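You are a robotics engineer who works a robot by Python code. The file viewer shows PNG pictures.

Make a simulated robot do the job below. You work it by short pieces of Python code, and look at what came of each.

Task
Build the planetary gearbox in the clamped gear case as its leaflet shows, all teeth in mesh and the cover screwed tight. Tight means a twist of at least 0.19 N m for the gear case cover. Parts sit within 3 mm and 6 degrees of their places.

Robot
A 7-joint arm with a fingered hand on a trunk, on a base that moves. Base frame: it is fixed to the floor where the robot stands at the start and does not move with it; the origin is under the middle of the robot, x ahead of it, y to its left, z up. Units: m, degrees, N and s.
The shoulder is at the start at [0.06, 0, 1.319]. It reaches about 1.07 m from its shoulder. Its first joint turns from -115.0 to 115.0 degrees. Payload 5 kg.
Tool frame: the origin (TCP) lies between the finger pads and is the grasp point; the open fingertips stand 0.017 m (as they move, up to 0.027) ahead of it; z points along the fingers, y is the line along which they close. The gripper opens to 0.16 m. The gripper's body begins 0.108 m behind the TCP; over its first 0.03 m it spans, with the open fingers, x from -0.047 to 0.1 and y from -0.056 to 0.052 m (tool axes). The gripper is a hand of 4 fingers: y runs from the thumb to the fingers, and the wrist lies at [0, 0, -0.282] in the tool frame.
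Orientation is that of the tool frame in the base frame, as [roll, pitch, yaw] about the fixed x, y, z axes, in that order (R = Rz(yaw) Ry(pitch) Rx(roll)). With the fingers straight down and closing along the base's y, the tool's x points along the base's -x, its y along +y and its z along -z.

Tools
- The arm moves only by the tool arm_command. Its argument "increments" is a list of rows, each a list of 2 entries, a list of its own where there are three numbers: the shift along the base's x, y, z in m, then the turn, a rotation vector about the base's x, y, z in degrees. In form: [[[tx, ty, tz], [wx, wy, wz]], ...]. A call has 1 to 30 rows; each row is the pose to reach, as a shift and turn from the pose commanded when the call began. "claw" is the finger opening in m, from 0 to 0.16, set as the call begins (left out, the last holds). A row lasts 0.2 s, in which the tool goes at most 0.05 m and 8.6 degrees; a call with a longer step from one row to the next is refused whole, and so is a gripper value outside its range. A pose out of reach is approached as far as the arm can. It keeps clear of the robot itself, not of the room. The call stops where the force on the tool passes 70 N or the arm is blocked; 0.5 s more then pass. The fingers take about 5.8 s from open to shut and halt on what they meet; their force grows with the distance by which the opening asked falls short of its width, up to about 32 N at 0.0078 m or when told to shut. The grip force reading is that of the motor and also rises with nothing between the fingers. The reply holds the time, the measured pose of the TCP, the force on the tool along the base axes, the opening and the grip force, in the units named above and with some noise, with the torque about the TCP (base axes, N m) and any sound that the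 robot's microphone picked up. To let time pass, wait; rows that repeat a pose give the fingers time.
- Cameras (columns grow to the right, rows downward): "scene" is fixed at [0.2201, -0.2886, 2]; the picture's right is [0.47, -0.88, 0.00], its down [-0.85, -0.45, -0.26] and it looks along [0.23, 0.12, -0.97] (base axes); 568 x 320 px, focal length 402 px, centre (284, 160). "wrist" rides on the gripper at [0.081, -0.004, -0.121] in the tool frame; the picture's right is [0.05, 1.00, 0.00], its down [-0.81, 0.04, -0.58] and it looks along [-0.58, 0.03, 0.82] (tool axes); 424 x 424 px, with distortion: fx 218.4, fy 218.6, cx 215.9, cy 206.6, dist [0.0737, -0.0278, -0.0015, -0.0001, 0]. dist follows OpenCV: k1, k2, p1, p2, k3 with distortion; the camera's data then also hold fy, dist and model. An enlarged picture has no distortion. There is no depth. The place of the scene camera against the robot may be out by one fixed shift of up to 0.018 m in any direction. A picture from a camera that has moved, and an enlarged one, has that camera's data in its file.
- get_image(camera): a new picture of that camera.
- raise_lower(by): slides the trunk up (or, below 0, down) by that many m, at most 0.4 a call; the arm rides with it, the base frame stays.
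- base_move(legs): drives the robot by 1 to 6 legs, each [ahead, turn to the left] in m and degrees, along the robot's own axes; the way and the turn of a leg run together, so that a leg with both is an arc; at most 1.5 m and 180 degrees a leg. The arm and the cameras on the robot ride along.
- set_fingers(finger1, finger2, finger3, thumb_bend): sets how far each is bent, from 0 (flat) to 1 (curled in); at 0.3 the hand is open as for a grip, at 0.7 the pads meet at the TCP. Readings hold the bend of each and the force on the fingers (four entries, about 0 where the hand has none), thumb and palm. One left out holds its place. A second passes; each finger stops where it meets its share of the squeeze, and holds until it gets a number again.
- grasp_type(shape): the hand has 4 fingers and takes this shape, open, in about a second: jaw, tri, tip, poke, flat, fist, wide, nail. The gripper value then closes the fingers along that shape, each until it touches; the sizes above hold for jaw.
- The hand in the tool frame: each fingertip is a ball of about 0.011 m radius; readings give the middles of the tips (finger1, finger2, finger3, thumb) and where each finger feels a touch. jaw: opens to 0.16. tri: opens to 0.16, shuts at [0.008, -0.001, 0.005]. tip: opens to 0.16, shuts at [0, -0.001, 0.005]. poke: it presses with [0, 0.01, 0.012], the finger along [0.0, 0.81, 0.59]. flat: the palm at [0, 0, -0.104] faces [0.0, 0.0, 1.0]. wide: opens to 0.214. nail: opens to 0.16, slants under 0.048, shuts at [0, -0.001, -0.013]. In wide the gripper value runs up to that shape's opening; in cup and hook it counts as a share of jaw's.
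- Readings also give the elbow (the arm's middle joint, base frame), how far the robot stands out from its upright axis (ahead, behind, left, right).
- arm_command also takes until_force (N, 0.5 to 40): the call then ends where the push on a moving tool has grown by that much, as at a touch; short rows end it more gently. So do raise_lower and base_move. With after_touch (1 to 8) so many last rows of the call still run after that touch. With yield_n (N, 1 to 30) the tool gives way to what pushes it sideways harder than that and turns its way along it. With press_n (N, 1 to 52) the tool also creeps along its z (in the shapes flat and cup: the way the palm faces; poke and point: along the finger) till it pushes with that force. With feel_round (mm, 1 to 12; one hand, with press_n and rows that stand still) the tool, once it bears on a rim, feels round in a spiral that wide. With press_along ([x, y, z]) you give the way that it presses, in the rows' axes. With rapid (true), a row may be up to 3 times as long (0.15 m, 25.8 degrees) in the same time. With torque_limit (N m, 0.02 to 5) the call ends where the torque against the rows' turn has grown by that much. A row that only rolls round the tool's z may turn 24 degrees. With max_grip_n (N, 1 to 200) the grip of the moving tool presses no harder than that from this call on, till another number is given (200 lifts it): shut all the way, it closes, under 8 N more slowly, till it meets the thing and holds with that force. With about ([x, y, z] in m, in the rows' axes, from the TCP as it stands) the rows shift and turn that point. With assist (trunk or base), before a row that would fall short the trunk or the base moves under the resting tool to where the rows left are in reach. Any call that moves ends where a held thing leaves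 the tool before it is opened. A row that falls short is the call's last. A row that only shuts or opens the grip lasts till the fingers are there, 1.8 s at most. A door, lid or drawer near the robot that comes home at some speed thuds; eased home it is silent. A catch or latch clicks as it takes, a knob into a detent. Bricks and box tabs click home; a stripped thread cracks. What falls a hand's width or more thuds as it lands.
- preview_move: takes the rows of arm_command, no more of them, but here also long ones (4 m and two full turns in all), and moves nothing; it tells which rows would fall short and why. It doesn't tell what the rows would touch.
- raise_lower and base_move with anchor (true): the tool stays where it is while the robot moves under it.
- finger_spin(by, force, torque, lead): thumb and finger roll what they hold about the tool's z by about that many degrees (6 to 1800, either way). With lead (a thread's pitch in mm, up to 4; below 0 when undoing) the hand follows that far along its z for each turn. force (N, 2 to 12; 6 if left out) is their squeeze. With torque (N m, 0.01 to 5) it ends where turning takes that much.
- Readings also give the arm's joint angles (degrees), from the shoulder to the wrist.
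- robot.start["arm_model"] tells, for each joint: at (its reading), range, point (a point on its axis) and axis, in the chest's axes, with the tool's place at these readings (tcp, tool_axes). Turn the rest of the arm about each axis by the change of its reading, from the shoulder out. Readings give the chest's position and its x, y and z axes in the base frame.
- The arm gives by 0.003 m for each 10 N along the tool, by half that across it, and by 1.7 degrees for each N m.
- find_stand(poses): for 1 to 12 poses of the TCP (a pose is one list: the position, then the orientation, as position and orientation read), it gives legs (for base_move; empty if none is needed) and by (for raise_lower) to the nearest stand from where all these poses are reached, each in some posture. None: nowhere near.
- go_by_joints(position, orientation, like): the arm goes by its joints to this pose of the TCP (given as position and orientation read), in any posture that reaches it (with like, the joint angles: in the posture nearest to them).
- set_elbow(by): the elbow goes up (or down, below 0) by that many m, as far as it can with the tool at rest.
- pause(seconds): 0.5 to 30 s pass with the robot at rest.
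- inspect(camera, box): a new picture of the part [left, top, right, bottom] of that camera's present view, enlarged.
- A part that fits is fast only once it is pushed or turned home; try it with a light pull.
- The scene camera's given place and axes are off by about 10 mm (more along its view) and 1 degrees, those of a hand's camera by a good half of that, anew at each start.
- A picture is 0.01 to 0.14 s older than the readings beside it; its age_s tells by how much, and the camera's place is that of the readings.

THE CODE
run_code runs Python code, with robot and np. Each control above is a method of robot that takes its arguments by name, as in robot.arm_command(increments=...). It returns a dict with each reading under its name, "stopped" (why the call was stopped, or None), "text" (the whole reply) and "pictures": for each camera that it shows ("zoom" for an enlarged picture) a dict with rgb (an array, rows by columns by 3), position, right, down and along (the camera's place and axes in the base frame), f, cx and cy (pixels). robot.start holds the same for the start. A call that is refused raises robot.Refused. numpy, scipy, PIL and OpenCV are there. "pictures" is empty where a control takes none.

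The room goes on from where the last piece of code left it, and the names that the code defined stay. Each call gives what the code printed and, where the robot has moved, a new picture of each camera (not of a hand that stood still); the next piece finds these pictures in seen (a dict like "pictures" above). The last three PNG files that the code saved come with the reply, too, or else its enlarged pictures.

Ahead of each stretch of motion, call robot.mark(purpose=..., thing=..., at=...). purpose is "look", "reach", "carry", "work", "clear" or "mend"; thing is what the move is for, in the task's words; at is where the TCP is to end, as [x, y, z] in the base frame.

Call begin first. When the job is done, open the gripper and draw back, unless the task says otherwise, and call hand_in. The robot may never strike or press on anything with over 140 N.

Request:
begin()

```text
The code runs in /workdir/runs/start0.
t: 0.0
position: [0.2476, -0.4325, 1.024]
orientation: [-180.0, -0.1, 180.0]
ft_force: [-0.6, 0.1, 0.1]
moment: [0.02, 0.0, -0.02]
grip_width: 0.1599
finger_force: 0.0
shape: jaw
bend: [0.3, 0.3, 0.3, 0.3]
finger forces: [0.2, 0.0, 0.0, 0.0, 0.0, 0.0]
fingertips: [[0.0301, 0.0898, 0.0066], [-0.0001, 0.0897, 0.0072], [-0.0295, 0.0893, 0.0073], [0.0006, -0.0917, 0.0039]]
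joint angles: [105.8, 42.9, 47.2, 117.6, -61.7, 48.3, -129.3]
elbow: [0.0103, -0.2809, 1.5826]
trunk travel left (down, up): [-0.928, 0.062]
robot x, y, heading: [0.0015, -0.0011, -0.2]
stands out: [0.313, 0.302, 0.345, 0.541]
chest position: [-0.0005, -0.0006, 1.3192]
chest axes: [[1.0, 0.0, 0.0], [0.0, 1.0, 0.0001], [0.0, -0.0001, 1.0]]
at 0 s; pictures: scene, wrist
```

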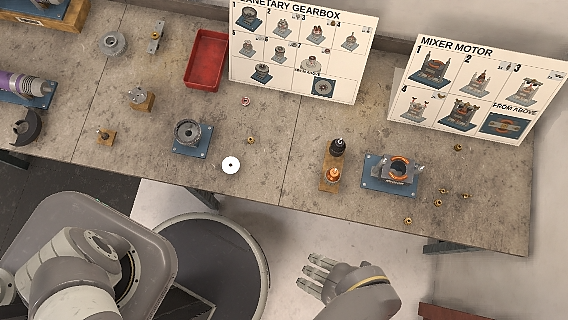

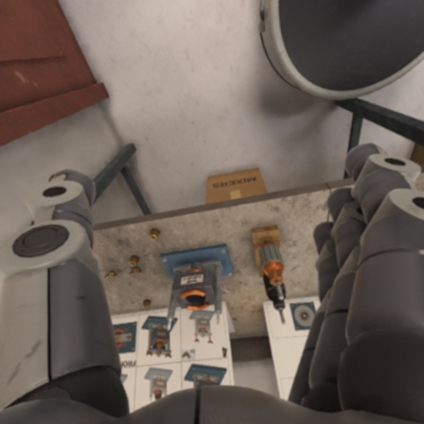

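```python
from PIL import Image
print(robot.start.keys())
print(robot.start['arm_model'])
for k,v in robot.start['pictures'].items():
    print(k,{a:b for a,b in v.items() if a!='rgb'})
def insp(cam,box,name):
    r=robot.inspect(camera=cam,box=box)
    p=r['pictures']['zoom']
    Image.fromarray(p['rgb']).save(name)
    print(p['rgb'].shape,{a:b for a,b in p.items() if a!='rgb'})
    return p
z1=insp('scene',[222,0,382,110],'a.png')
z2=insp('scene',[80,10,190,160],'b.png')
z3=insp('scene',[160,85,280,185],'c.png')
```

```text
dict_keys(['stopped', 'text', 't', 'position', 'orientation', 'ft_force', 'moment', 'grip_width', 'finger_force', 'shape', 'bend', 'finger forces', 'fingertips', 'joint angles', 'elbow', 'trunk travel left (down, up)', 'robot x, y, heading', 'stands out', 'chest position', 'chest axes', 'pictures', 'arm_model'])
{'at': [105.84, 42.91, 47.24, 117.64, -61.71, 48.33, -129.31], 'range': [[-112.0, 112.0], [-18.0, 155.0], [-147.0, 147.0], [2.0, 147.0], [-164.0, 164.0], [-164.0, 164.0], [-172.0, 172.0]], 'point': [[0.06, 0.0001, -0.0999], [0.06, 0.0002, 0.0001], [0.0384, -0.0759, 0.0851], [0.0107, -0.2801, 0.2652], [0.0891, -0.3529, 0.1881], [0.2472, -0.4324, -0.0122], [0.2472, -0.4324, -0.0822]], 'axis': [[0.0, -0.0001, -1.0], [0.962, -0.2729, 0.0], [-0.1859, -0.655, 0.7324], [0.7999, 0.3321, 0.4999], [0.5918, -0.2975, -0.7492], [0.5479, 0.67, -0.5009], [-0.0009, -0.0003, -1.0]], 'slides': [False, False, False, False, False, False, False], 'tcp': [0.247, -0.4325, -0.2939], 'tool_axes': [[-1.0, -0.0003, 0.0009], [-0.0003, 1.0, -0.0003], [-0.0009, -0.0003, -1.0]]}
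scene {'position': array([ 0.2201, -0.2886,  2.    ]), 'right': array([ 0.4708, -0.8823,  0.    ]), 'down': array([-0.8519, -0.4546, -0.2599]), 'along': array([ 0.2293,  0.1224, -0.9656]), 'f': 401.9, 'cx': 284.0, 'cy': 160.0, 'age_s': 0.069}
wrist {'position': array([ 0.1648, -0.4371,  1.1463]), 'right': array([-5.250e-02,  9.987e-01, -1.000e-04]), 'down': array([0.8157, 0.043 , 0.5768]), 'along': array([ 0.576 ,  0.0303, -0.8169]), 'f': 218.4, 'cx': 215.9, 'cy': 206.6, 'fy': 218.6, 'dist': array([ 0.0737, -0.0278, -0.0015, -0.0001,  0.    ]), 'model': 'radial', 'age_s': 0.042}
(320, 568, 3) {'position': array([ 0.2201, -0.2886,  2.    ]), 'right': array([ 0.4708, -0.8823,  0.    ]), 'down': array([-0.8519, -0.4546, -0.2599]), 'along': array([ 0.2293,  0.1224, -0.9656]), 'f': 1169.0, 'cx': 231.6, 'cy': 465.5, 'age_s': 0.069}
(320, 568, 3) {'position': array([ 0.2201, -0.2886,  2.    ]), 'right': array([ 0.4708, -0.8823,  0.    ]), 'down': array([-0.8519, -0.4546, -0.2599]), 'along': array([ 0.2293,  0.1224, -0.9656]), 'f': 857.3, 'cx': 601.9, 'cy': 320.0, 'age_s': 0.069}
(320, 568, 3) {'position': array([ 0.2201, -0.2886,  2.    ]), 'right': array([ 0.4708, -0.8823,  0.    ]), 'down': array([-0.8519, -0.4546, -0.2599]), 'along': array([ 0.2293,  0.1224, -0.9656]), 'f': 1285.9, 'cx': 488.8, 'cy': 240.0, 'age_s': 0.069}
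at 0 s; pictures: a.png, b.png, c.png
```

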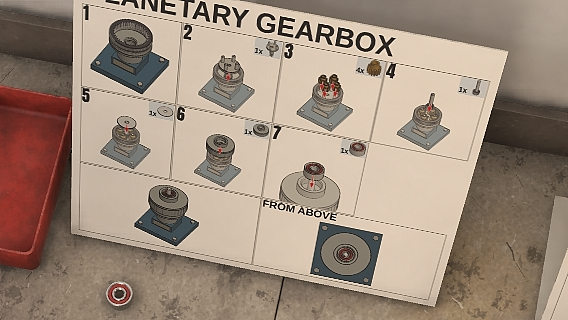

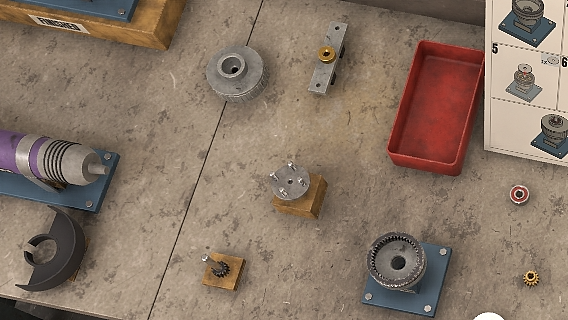

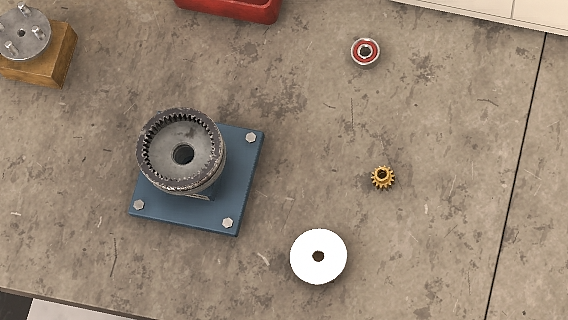

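```python
def zoom(cam,box):
    r=robot.inspect(camera=cam,box=box)
    return r['pictures']['zoom']
def sheet(ps,name,cols=2,scale=1.5):
    ims=[Image.fromarray(p['rgb'] if isinstance(p,dict) else p) for p in ps]
    ims=[i.resize((int(i.width*scale),int(i.height*scale)),Image.LANCZOS) for i in ims]
    w=max(i.width for i in ims);h=max(i.height for i in ims)
    rows=(len(ims)+cols-1)//cols
    S=Image.new('RGB',(w*cols,h*rows))
    for k,i in enumerate(ims): S.paste(i,((k%cols)*w,(k//cols)*h))
    S.save(name)
def zs(x,y,w=64):
    h=w*320/568
    return zoom('scene',[x-w/2,y-h/2,x+w/2,y+h/2])
sheet([zs(250,20),zs(283,24),zs(318,30),zs(352,36)],'a.png')
sheet([zs(250,45),zs(280,50),zs(314,60),zs(262,72)],'b.png')
sheet([zs(322,86),zs(157,36,80),zs(114,44),zs(138,98)],'c.png')
```

```text
at 0 s; pictures: a.png, b.png, c.png
```

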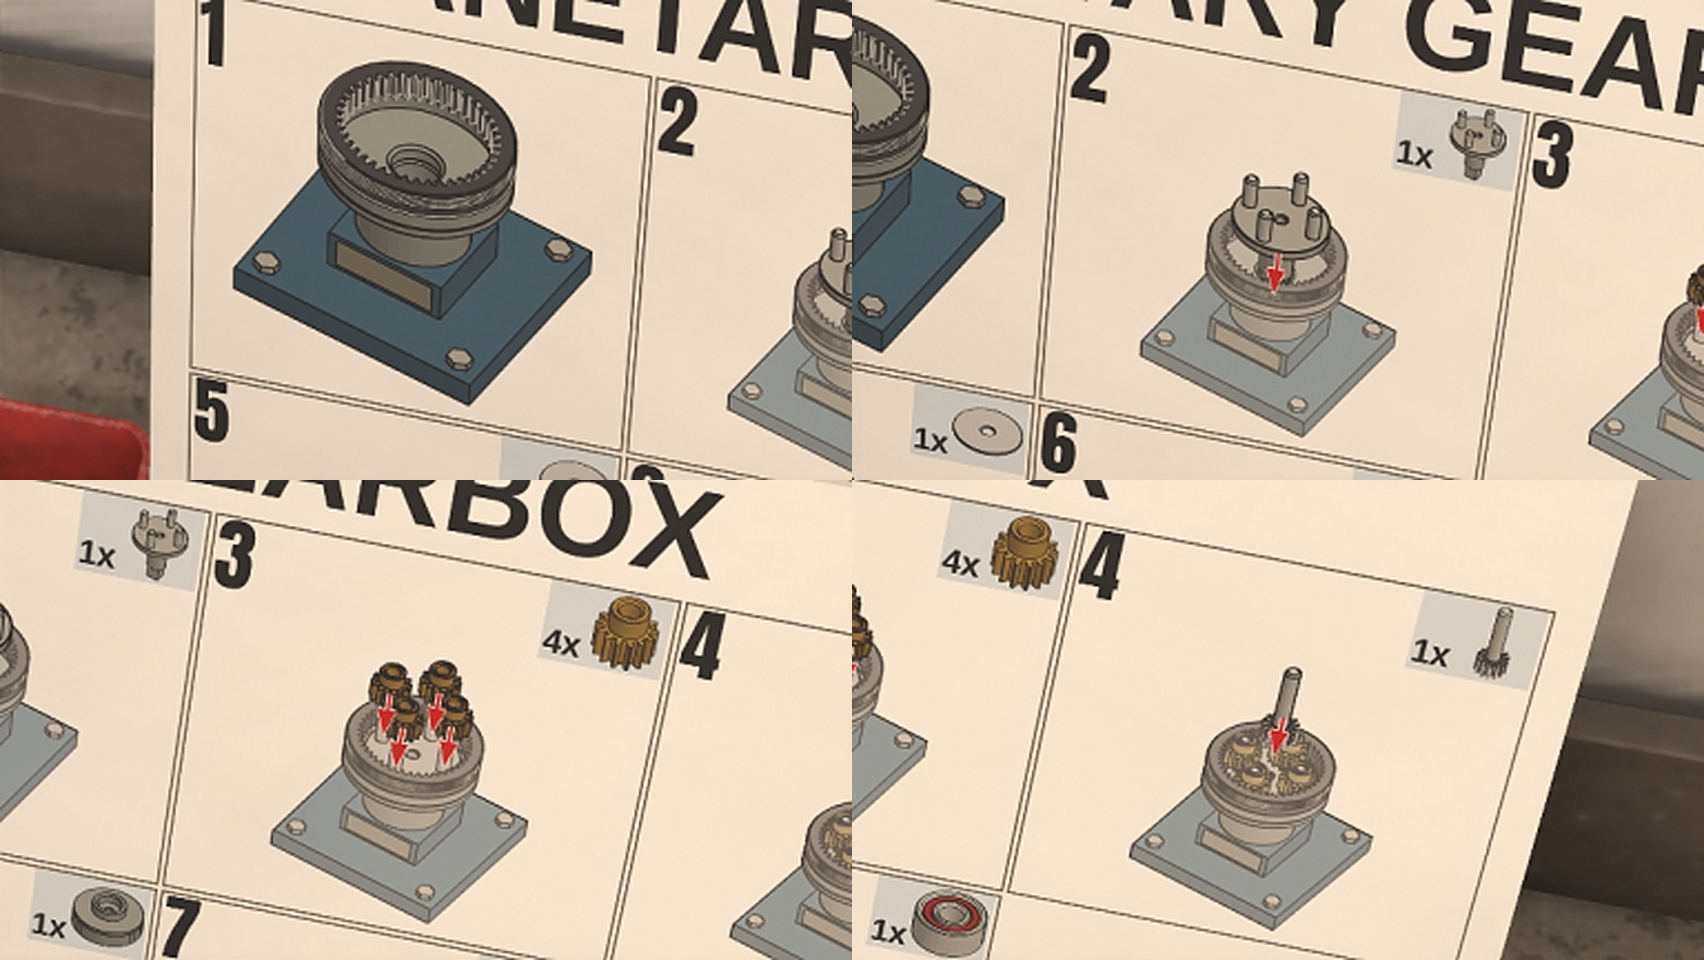

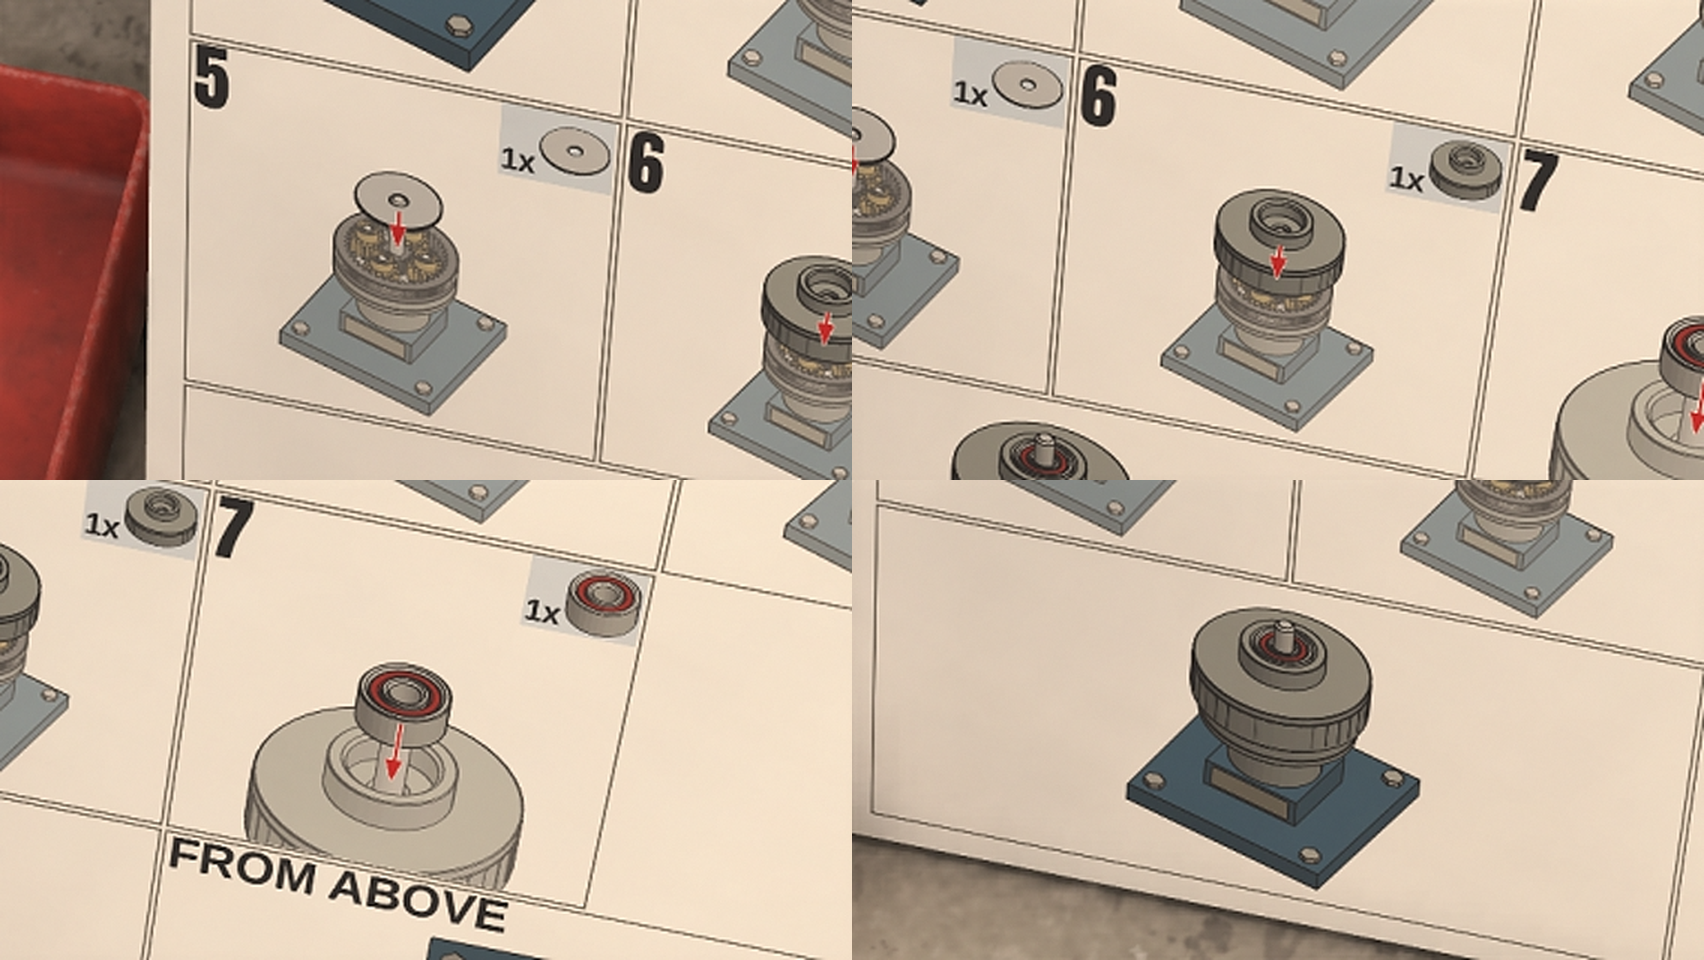

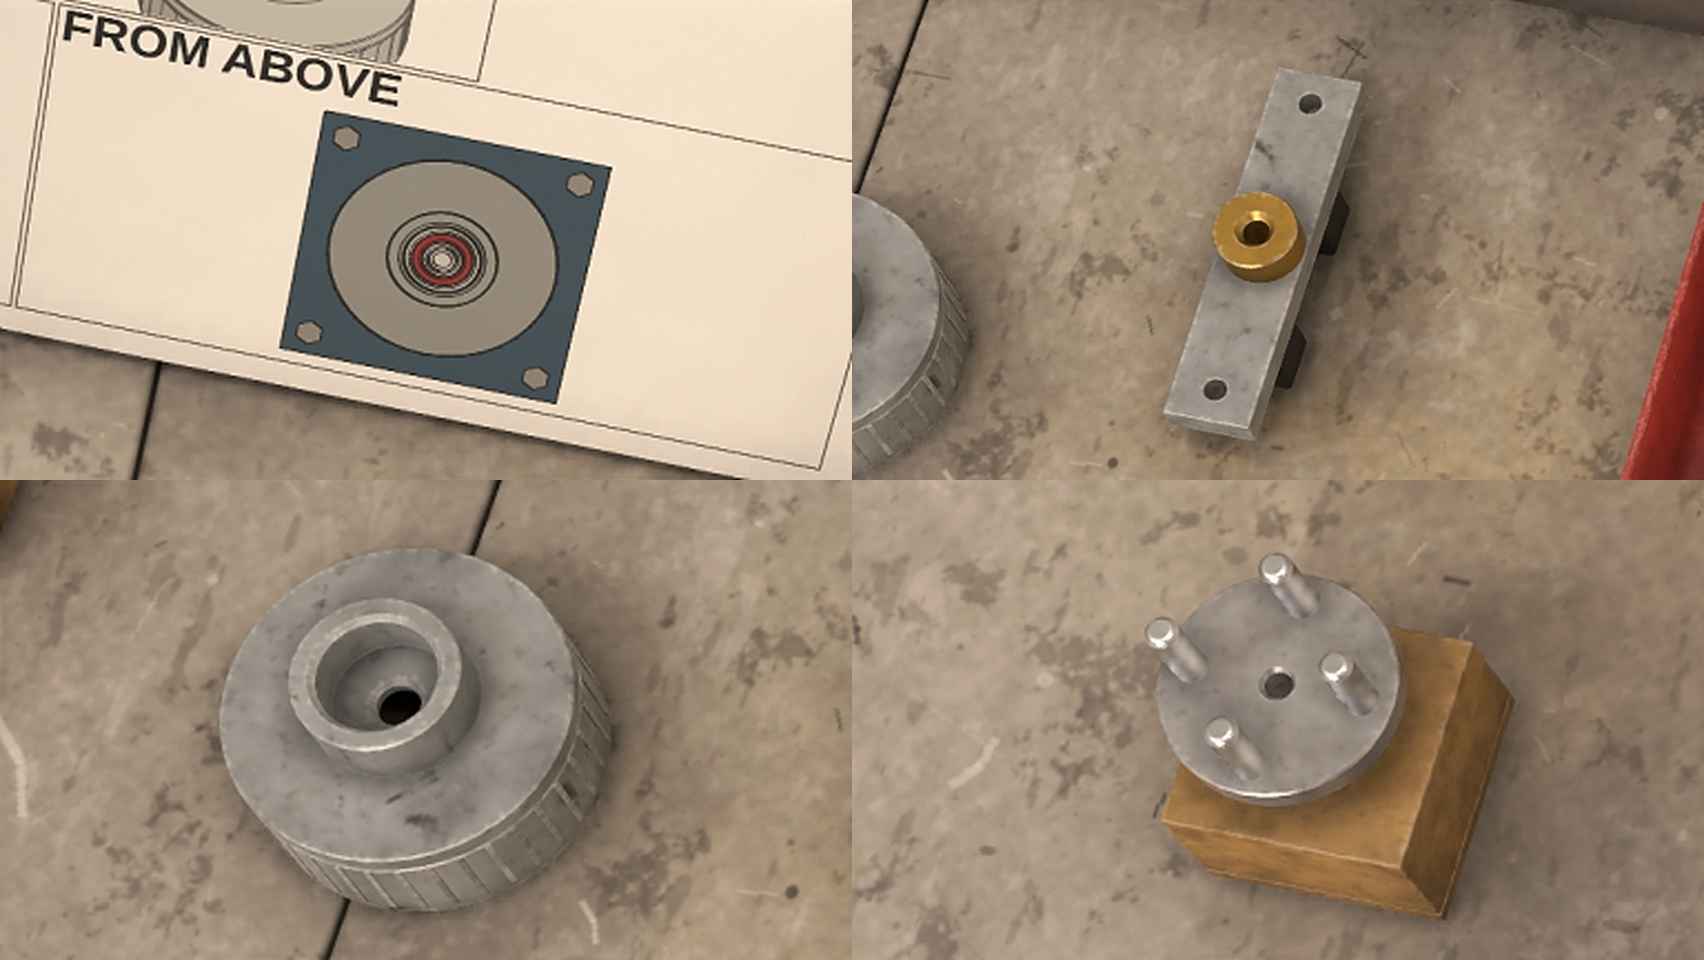

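```python
sheet([zs(440,185,180),zs(458,148),zs(452,197),zs(408,219)],'a.png')
sheet([zs(188,134,70),zs(251,140,50),zs(105,136,50),zs(231,165,50),zs(245,101,50),zs(207,60,120)],'b.png')
Image.fromarray(robot.get_image(camera='scene')['pictures']['scene']['rgb']).resize((1704,960),Image.LANCZOS).save('c.png')
```

```text
at 0 s; pictures: a.png, b.png, c.png
```

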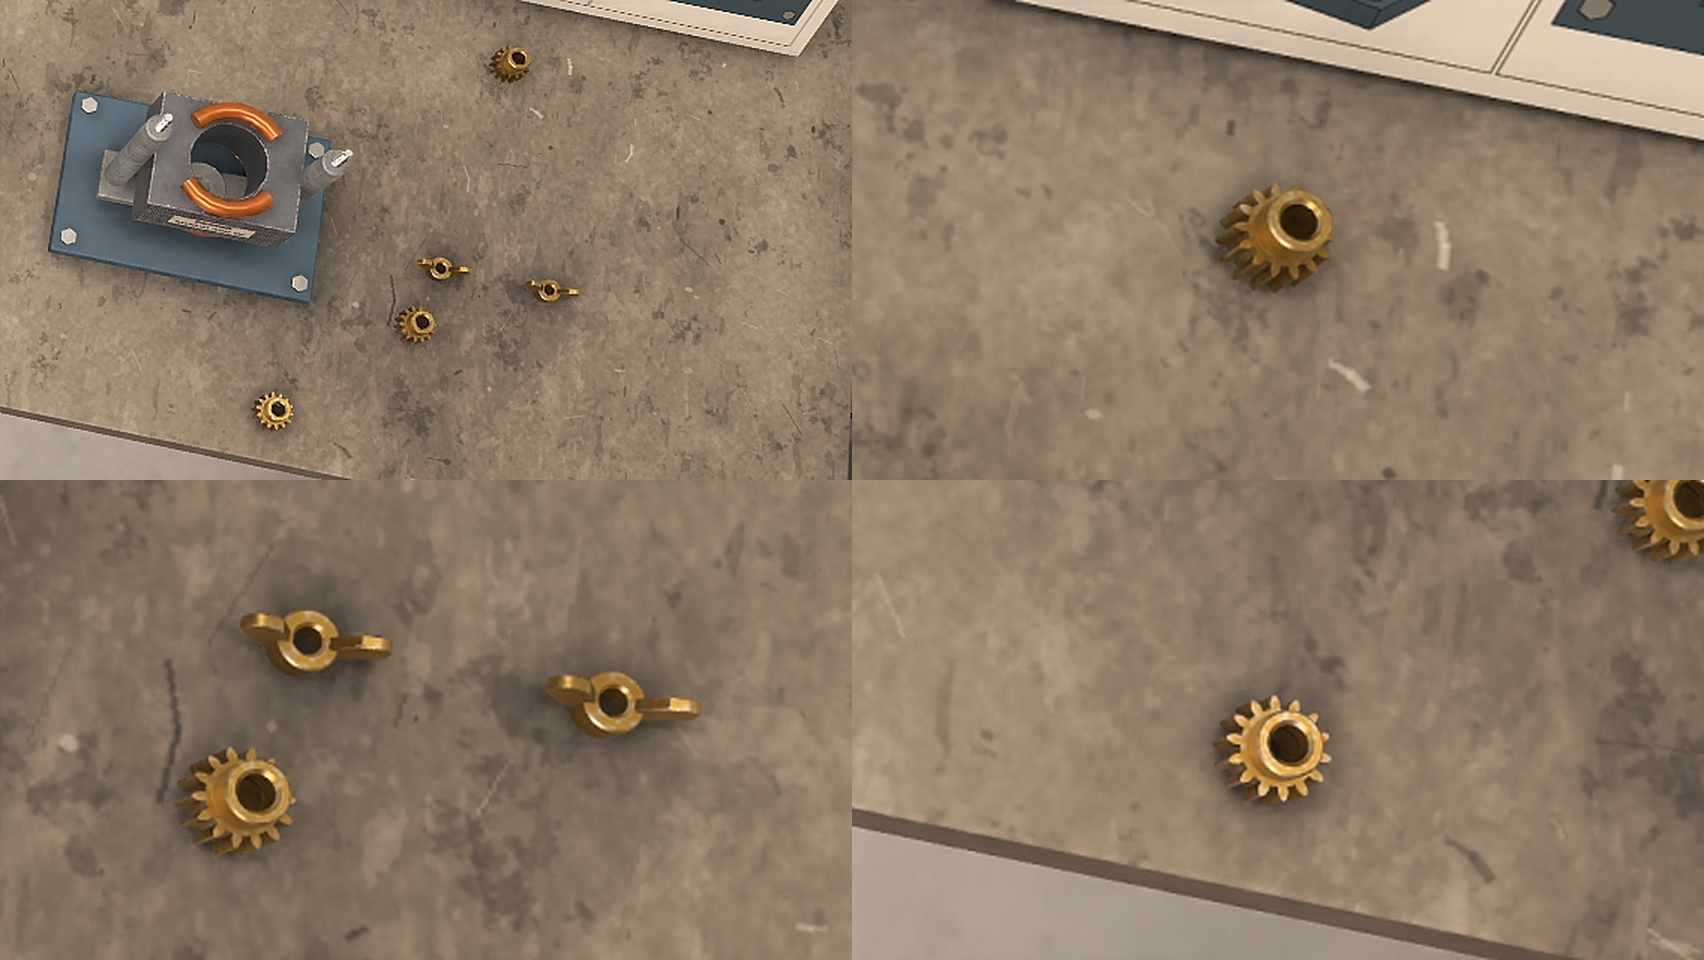

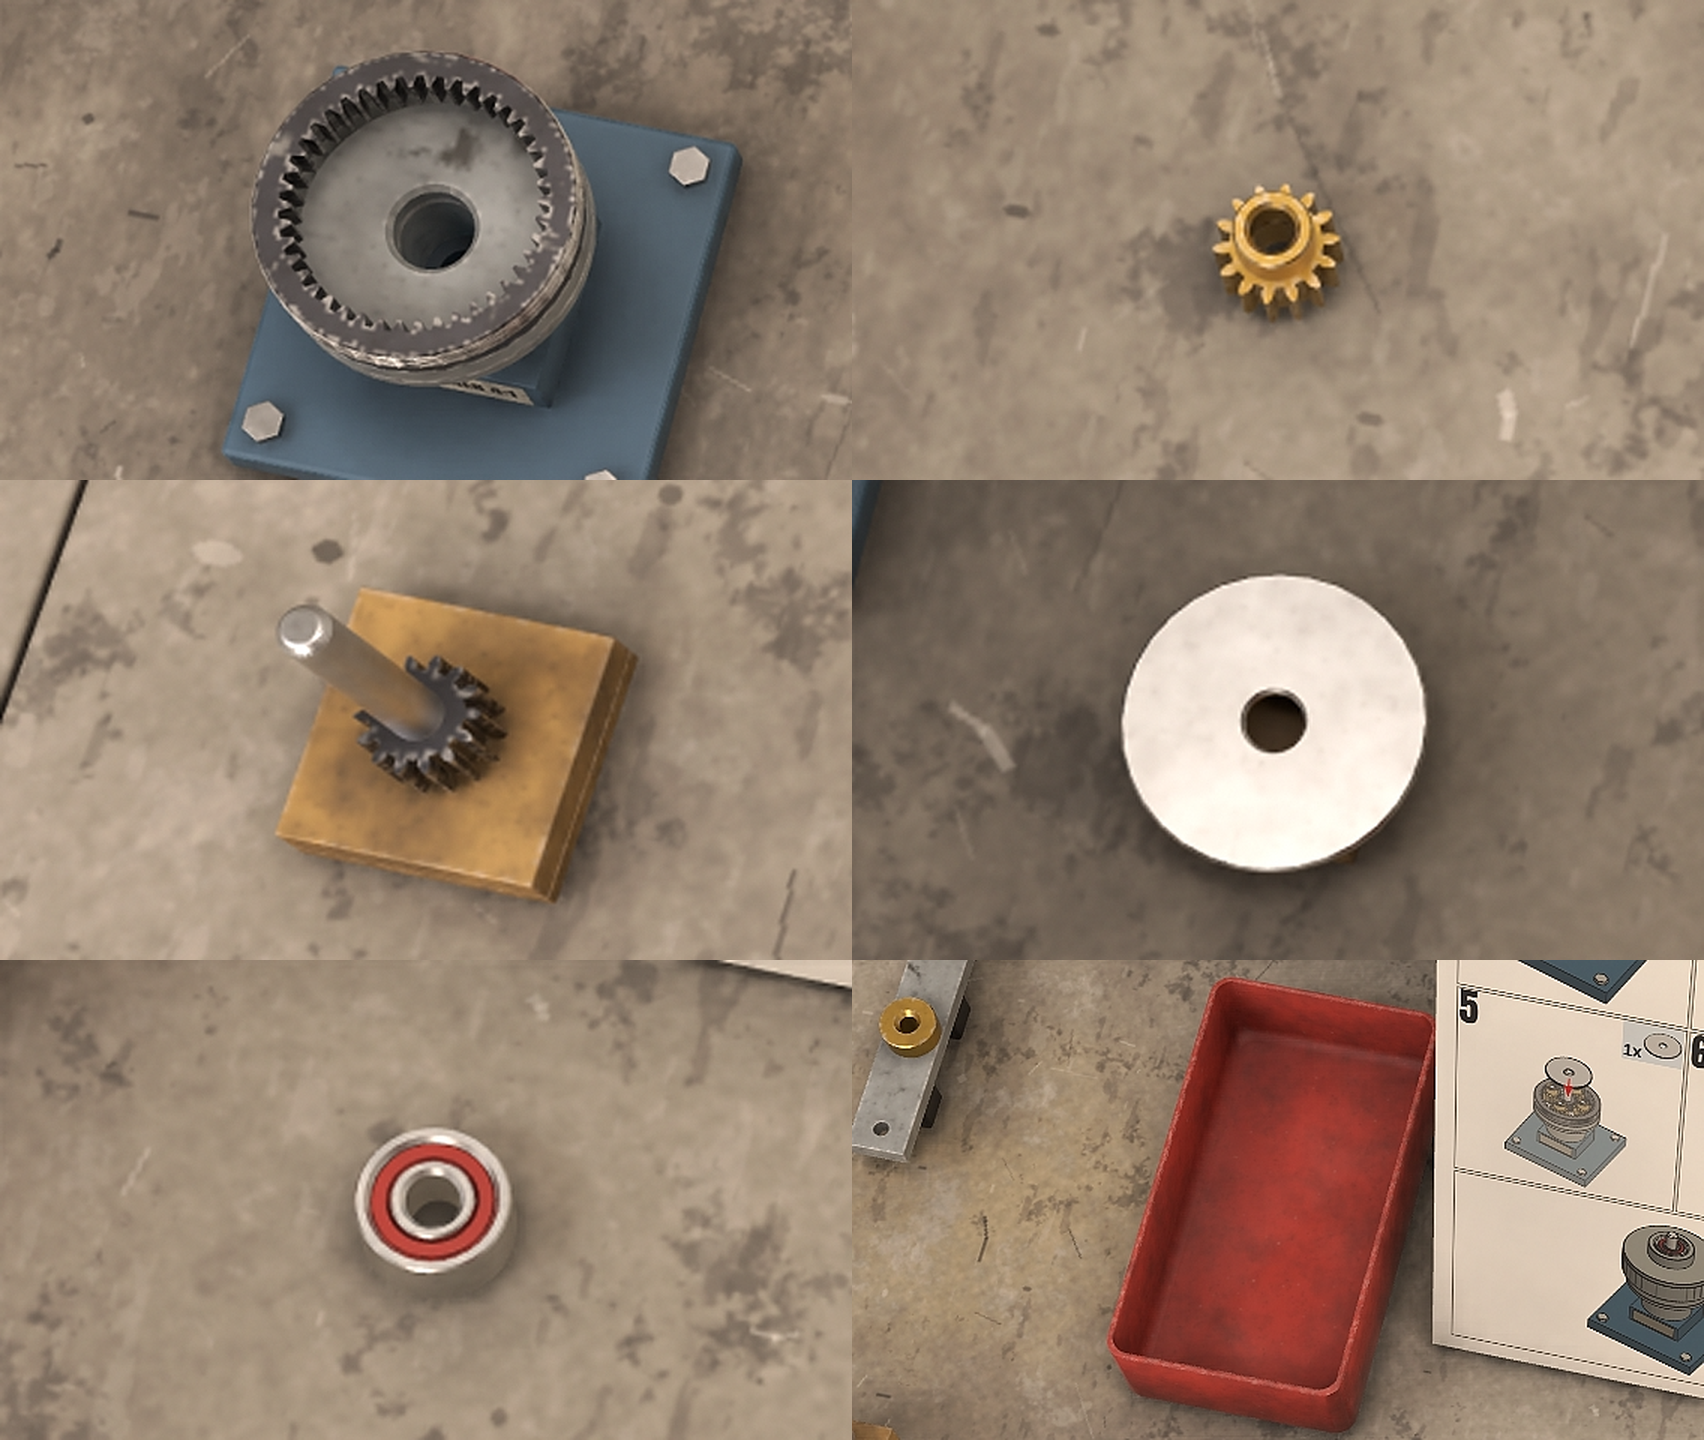

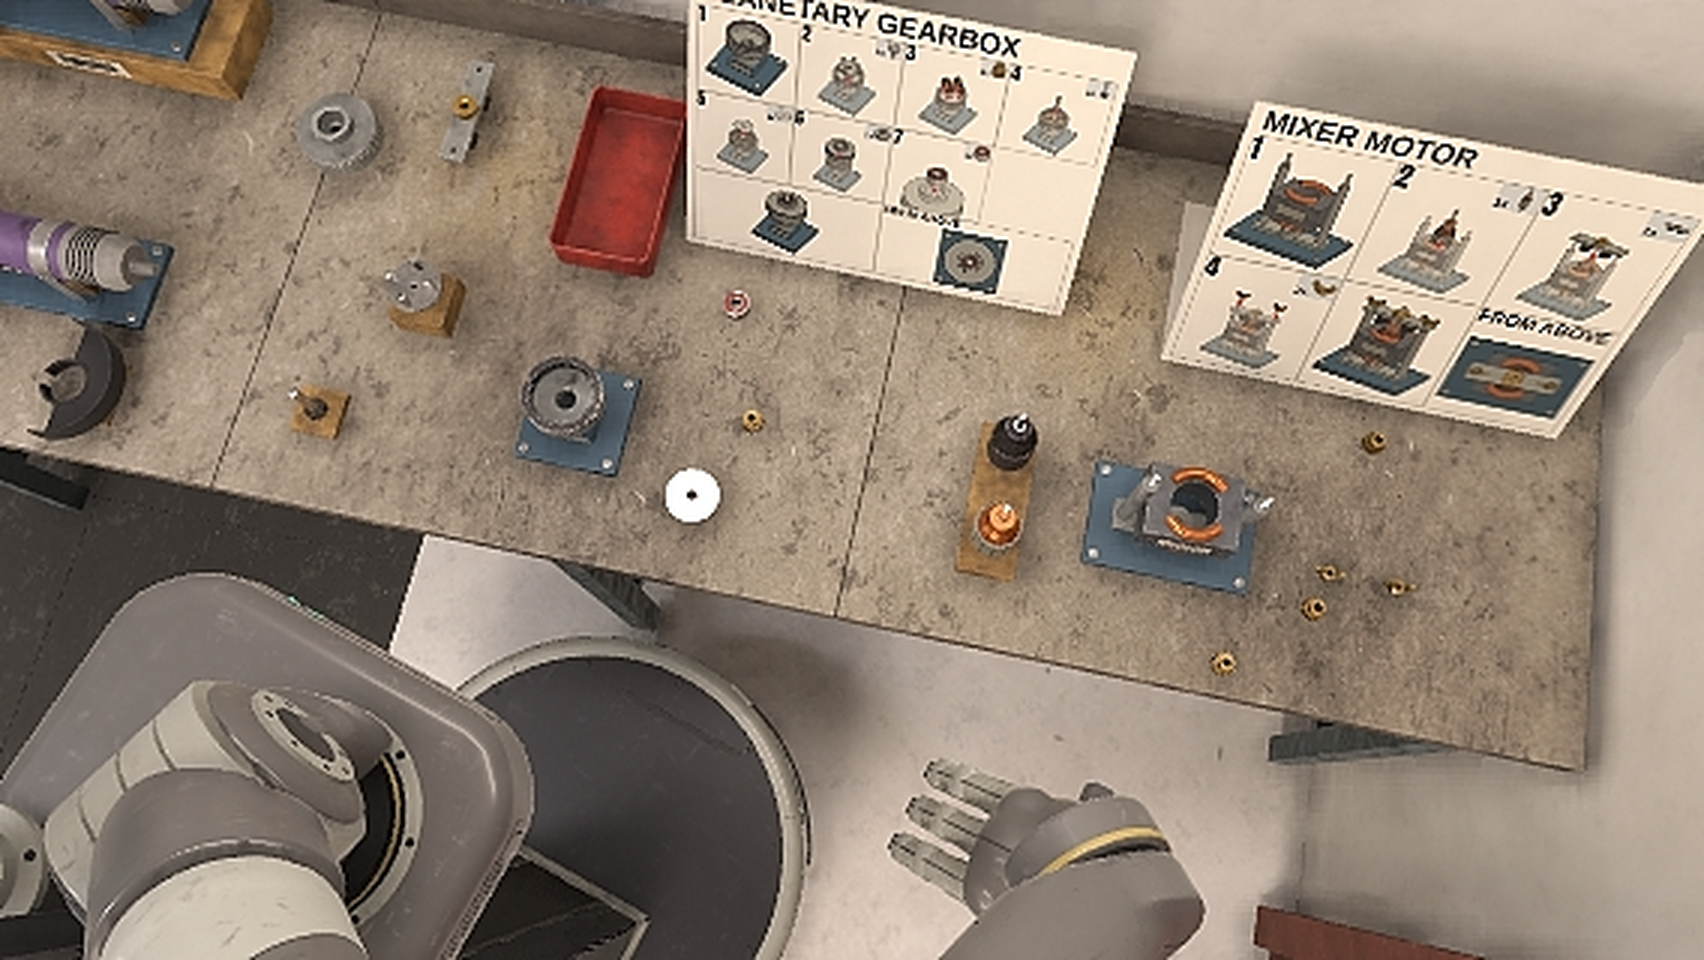

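```python
import cv2
from scipy.spatial.transform import Rotation as Rot
from scipy.optimize import least_squares, minimize
from PIL import ImageDraw
np.set_printoptions(precision=4,suppress=True,linewidth=160)
def ray(p,u,v):
    if 'dist' in p:
        K=np.array([[p['f'],0,p['cx']],[0,p['fy'],p['cy']],[0,0,1]])
        x,y=cv2.undistortPoints(np.array([[[u,v]]],float),K,np.array(p['dist']))[0,0]
    else:
        x=(u-p['cx'])/p['f'];y=(v-p['cy'])/p.get('fy',p['f'])
    d=p['along']+x*p['right']+y*p['down']
    return np.array(p['position']),d/np.linalg.norm(d)
def onz(p,u,v,z):
    o,d=ray(p,u,v);return o+d*(z-o[2])/d[2]
def proj(p,X):
    X=np.asarray(X,float)-p['position']
    x=X@p['right']/(X@p['along']);y=X@p['down']/(X@p['along'])
    if 'dist' in p:
        k1,k2,p1,p2,k3=p['dist'];r2=x*x+y*y;s=1+k1*r2+k2*r2**2
        x,y=x*s+2*p1*x*y+p2*(r2+2*x*x),y*s+p1*(r2+2*y*y)+2*p2*x*y
    return np.stack([p['cx']+p['f']*x,p['cy']+p.get('fy',p['f'])*y],-1)
def tri(rays):
    A=np.zeros((3,3));b=np.zeros(3)
    for o,d in rays:
        M=np.eye(3)-np.outer(d,d);A+=M;b+=M@o
    X=np.linalg.solve(A,b)
    return X,[np.linalg.norm(np.cross(X-o,d)) for o,d in rays]
def zw(x,y,w=70):
    return zoom('wrist',[x-w/2,y-w/2,x+w/2,y+w/2])
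w1=zw(140,265,100); w2=zw(198,275,100); w3=zw(290,265,140); w4=zw(340,200,120)
sheet([w1,w2,w3,w4],'a.png',scale=2)
print({a:b for a,b in w1.items() if a!='rgb'},w1['rgb'].shape)
s1=zs(425,185,150)
sheet([s1],'b.png',cols=1,scale=3)
```

```text
{'position': array([ 0.1648, -0.4371,  1.1463]), 'right': array([-0.0525,  0.9987, -0.0001]), 'down': array([0.8157, 0.043 , 0.5768]), 'along': array([ 0.576 ,  0.0303, -0.8169]), 'f': 941.8, 'cx': 532.8, 'cy': -36.2, 'age_s': 0.042} (424, 424, 3)
at 0 s; pictures: a.png, b.png
```

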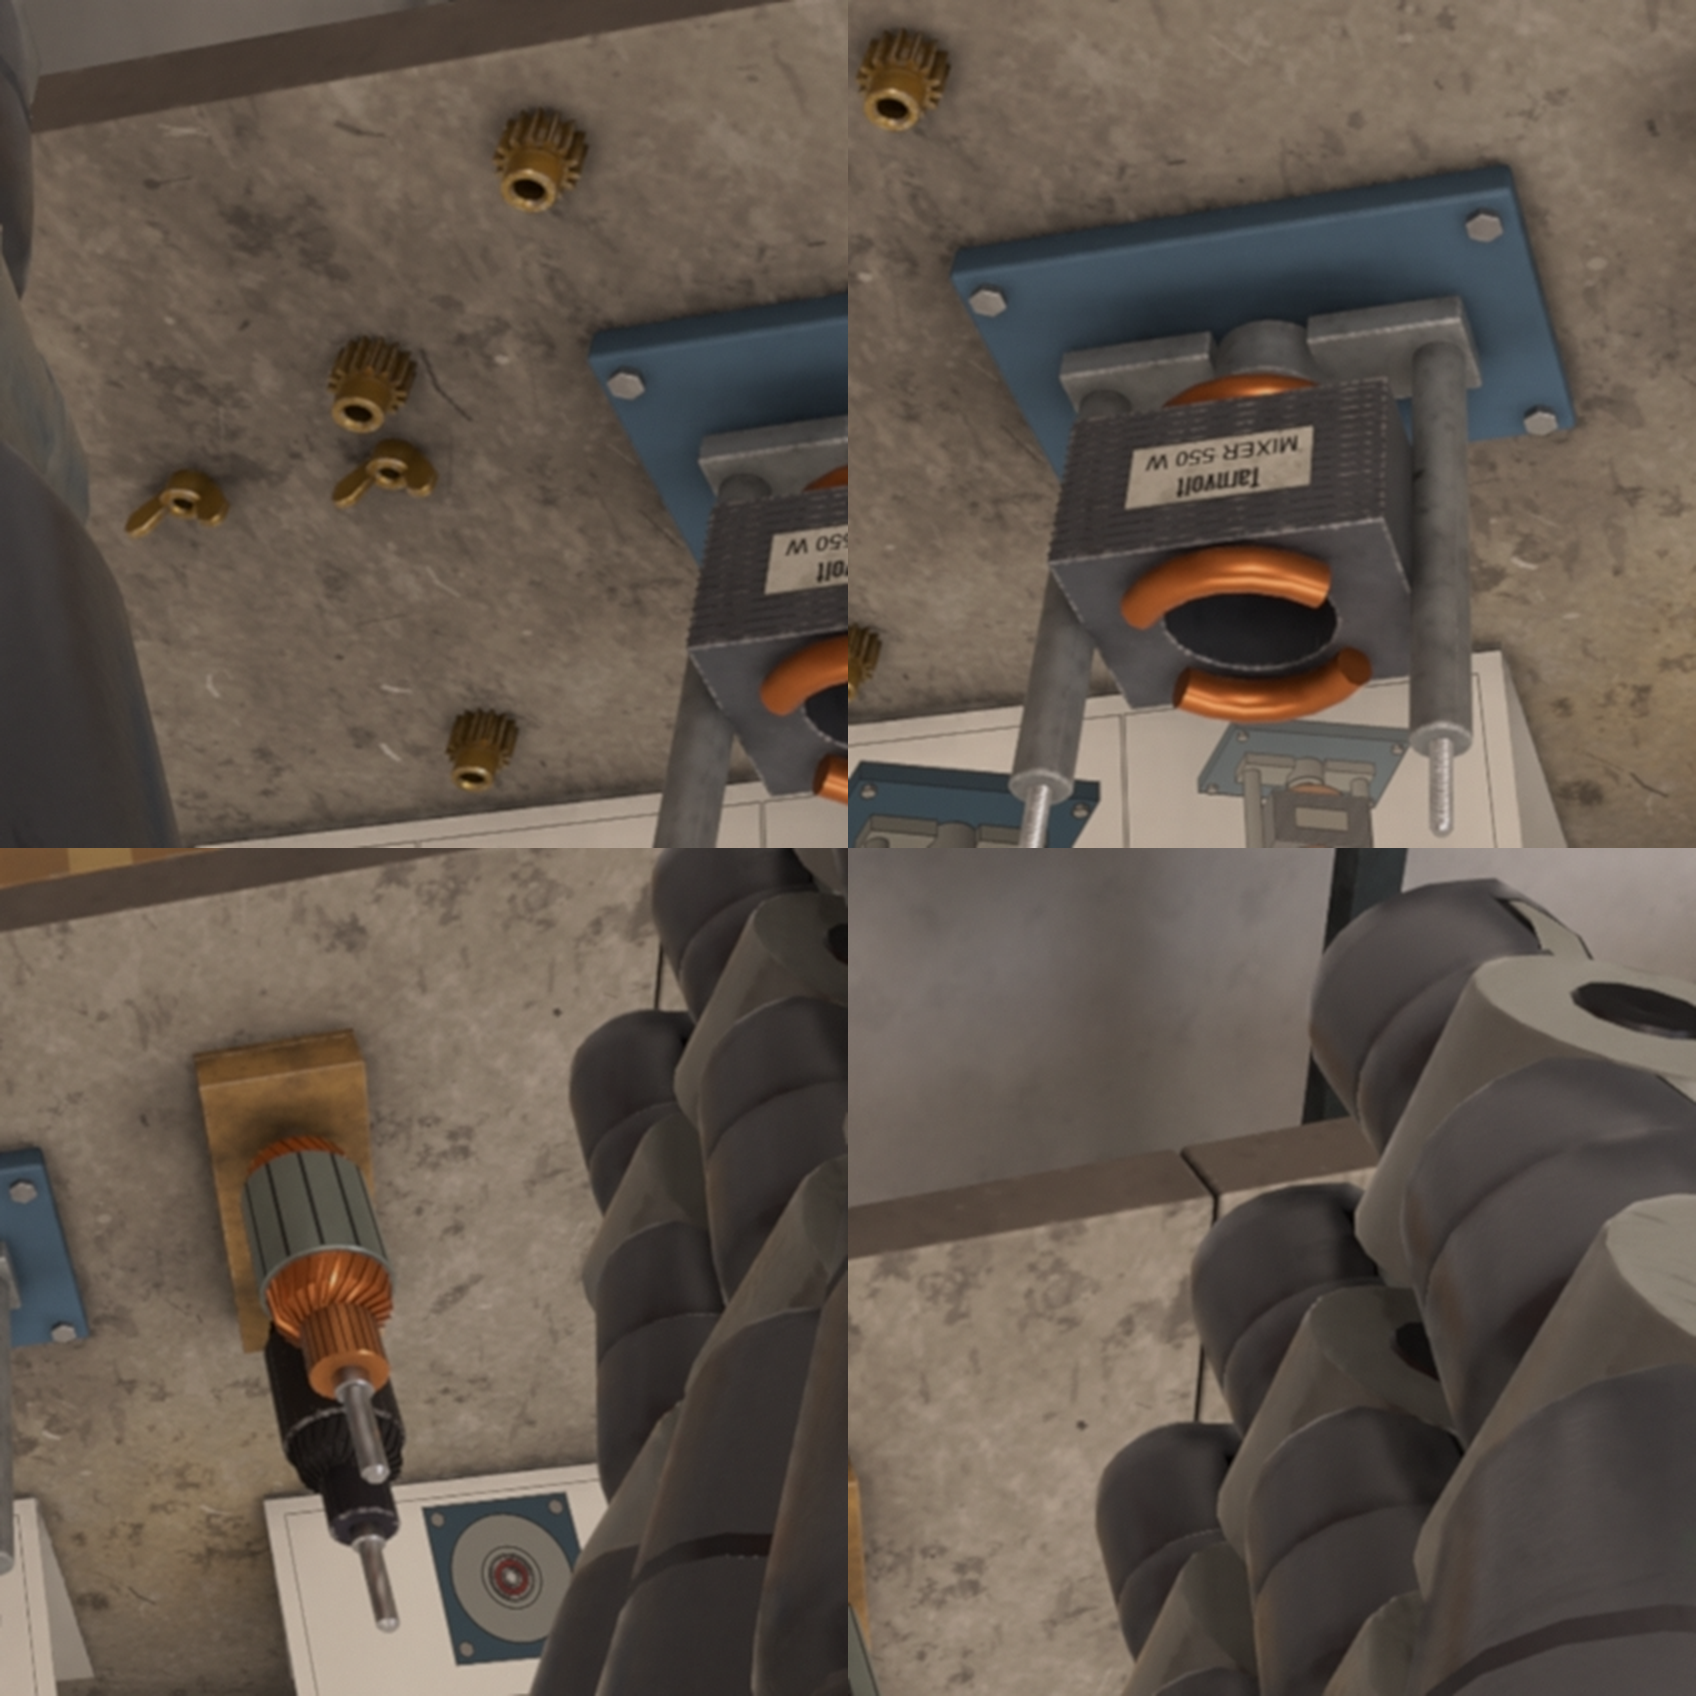

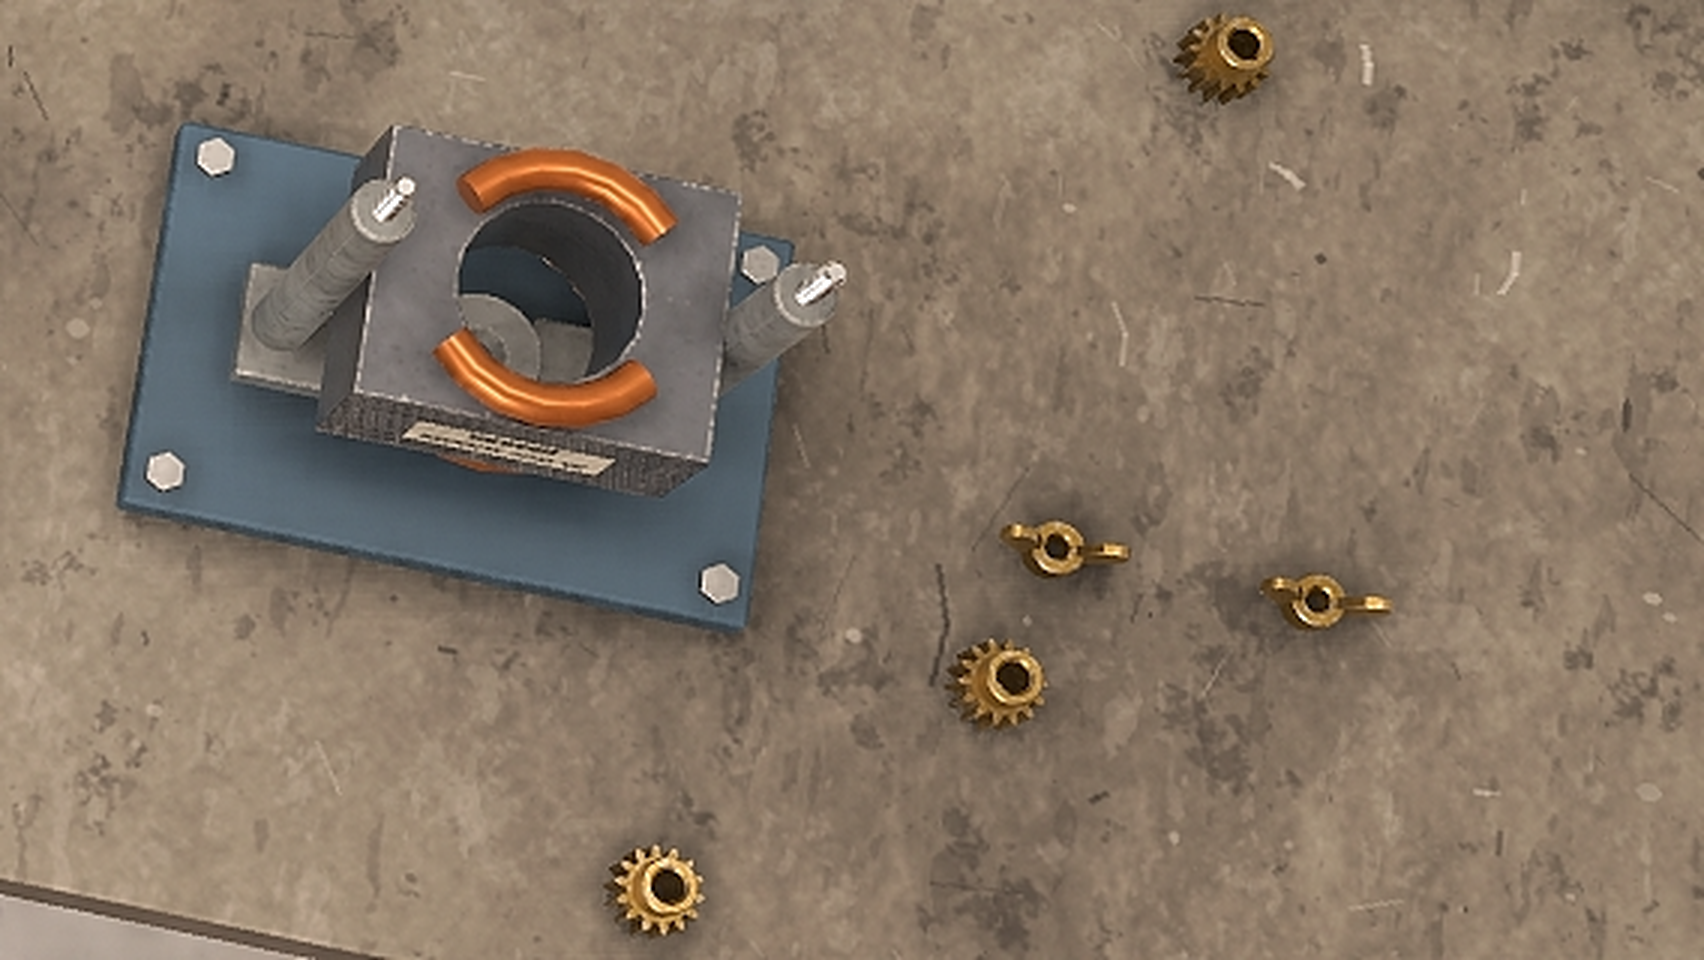

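```python
prs={'B':((w1,529/2,188/2),(667,886)),'C':((w1,357/2,412/2),(1014,678)),'D':((w1,473/2,776/2),(1244,42)),
'b1':((w1,626/2,384/2),(719,583)),'b2':((w2,(1484-848)/2,227/2),(165,470)),'b3':((w2,(1541-848)/2,422/2),(215,157)),
'spot':((w1,503/2,358/2),(853,635)),'stud':((w2,(1442-848)/2,830/2),(406,186))}
for k,(a,b) in prs.items():
    print(k,tri([ray(*a),ray(s1,b[0]/3,b[1]/3)]))
S0=robot.start['pictures']['scene']
```

```text
B (array([ 0.5206, -0.5599,  0.7736]), [np.float64(0.002638170347837758), np.float64(0.00263817034783772)])
C (array([ 0.617 , -0.6215,  0.7711]), [np.float64(0.0030917940097132776), np.float64(0.0030917940097131905)])
D (array([ 0.8171, -0.6122,  0.7674]), [np.float64(0.004556649261200471), np.float64(0.004556649261200576)])
b1 (array([ 0.6052, -0.5416,  0.7665]), [np.float64(0.003239480883109626), np.float64(0.0032394808831099696)])
b2 (array([ 0.5632, -0.3947,  0.7678]), [np.float64(0.003792875840598067), np.float64(0.0037928758405980237)])
b3 (array([ 0.6515, -0.3696,  0.7667]), [np.float64(0.004339903271422491), np.float64(0.004339903271422613)])
spot (array([ 0.614 , -0.5831,  0.7507]), [np.float64(0.002996376190762814), np.float64(0.0029963761907626086)])
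stud (array([ 0.6146, -0.4048,  0.9156]), [np.float64(0.004034736161959272), np.float64(0.0040347361619592305)])
at 0 s; pictures: none, as the robot has not moved
```

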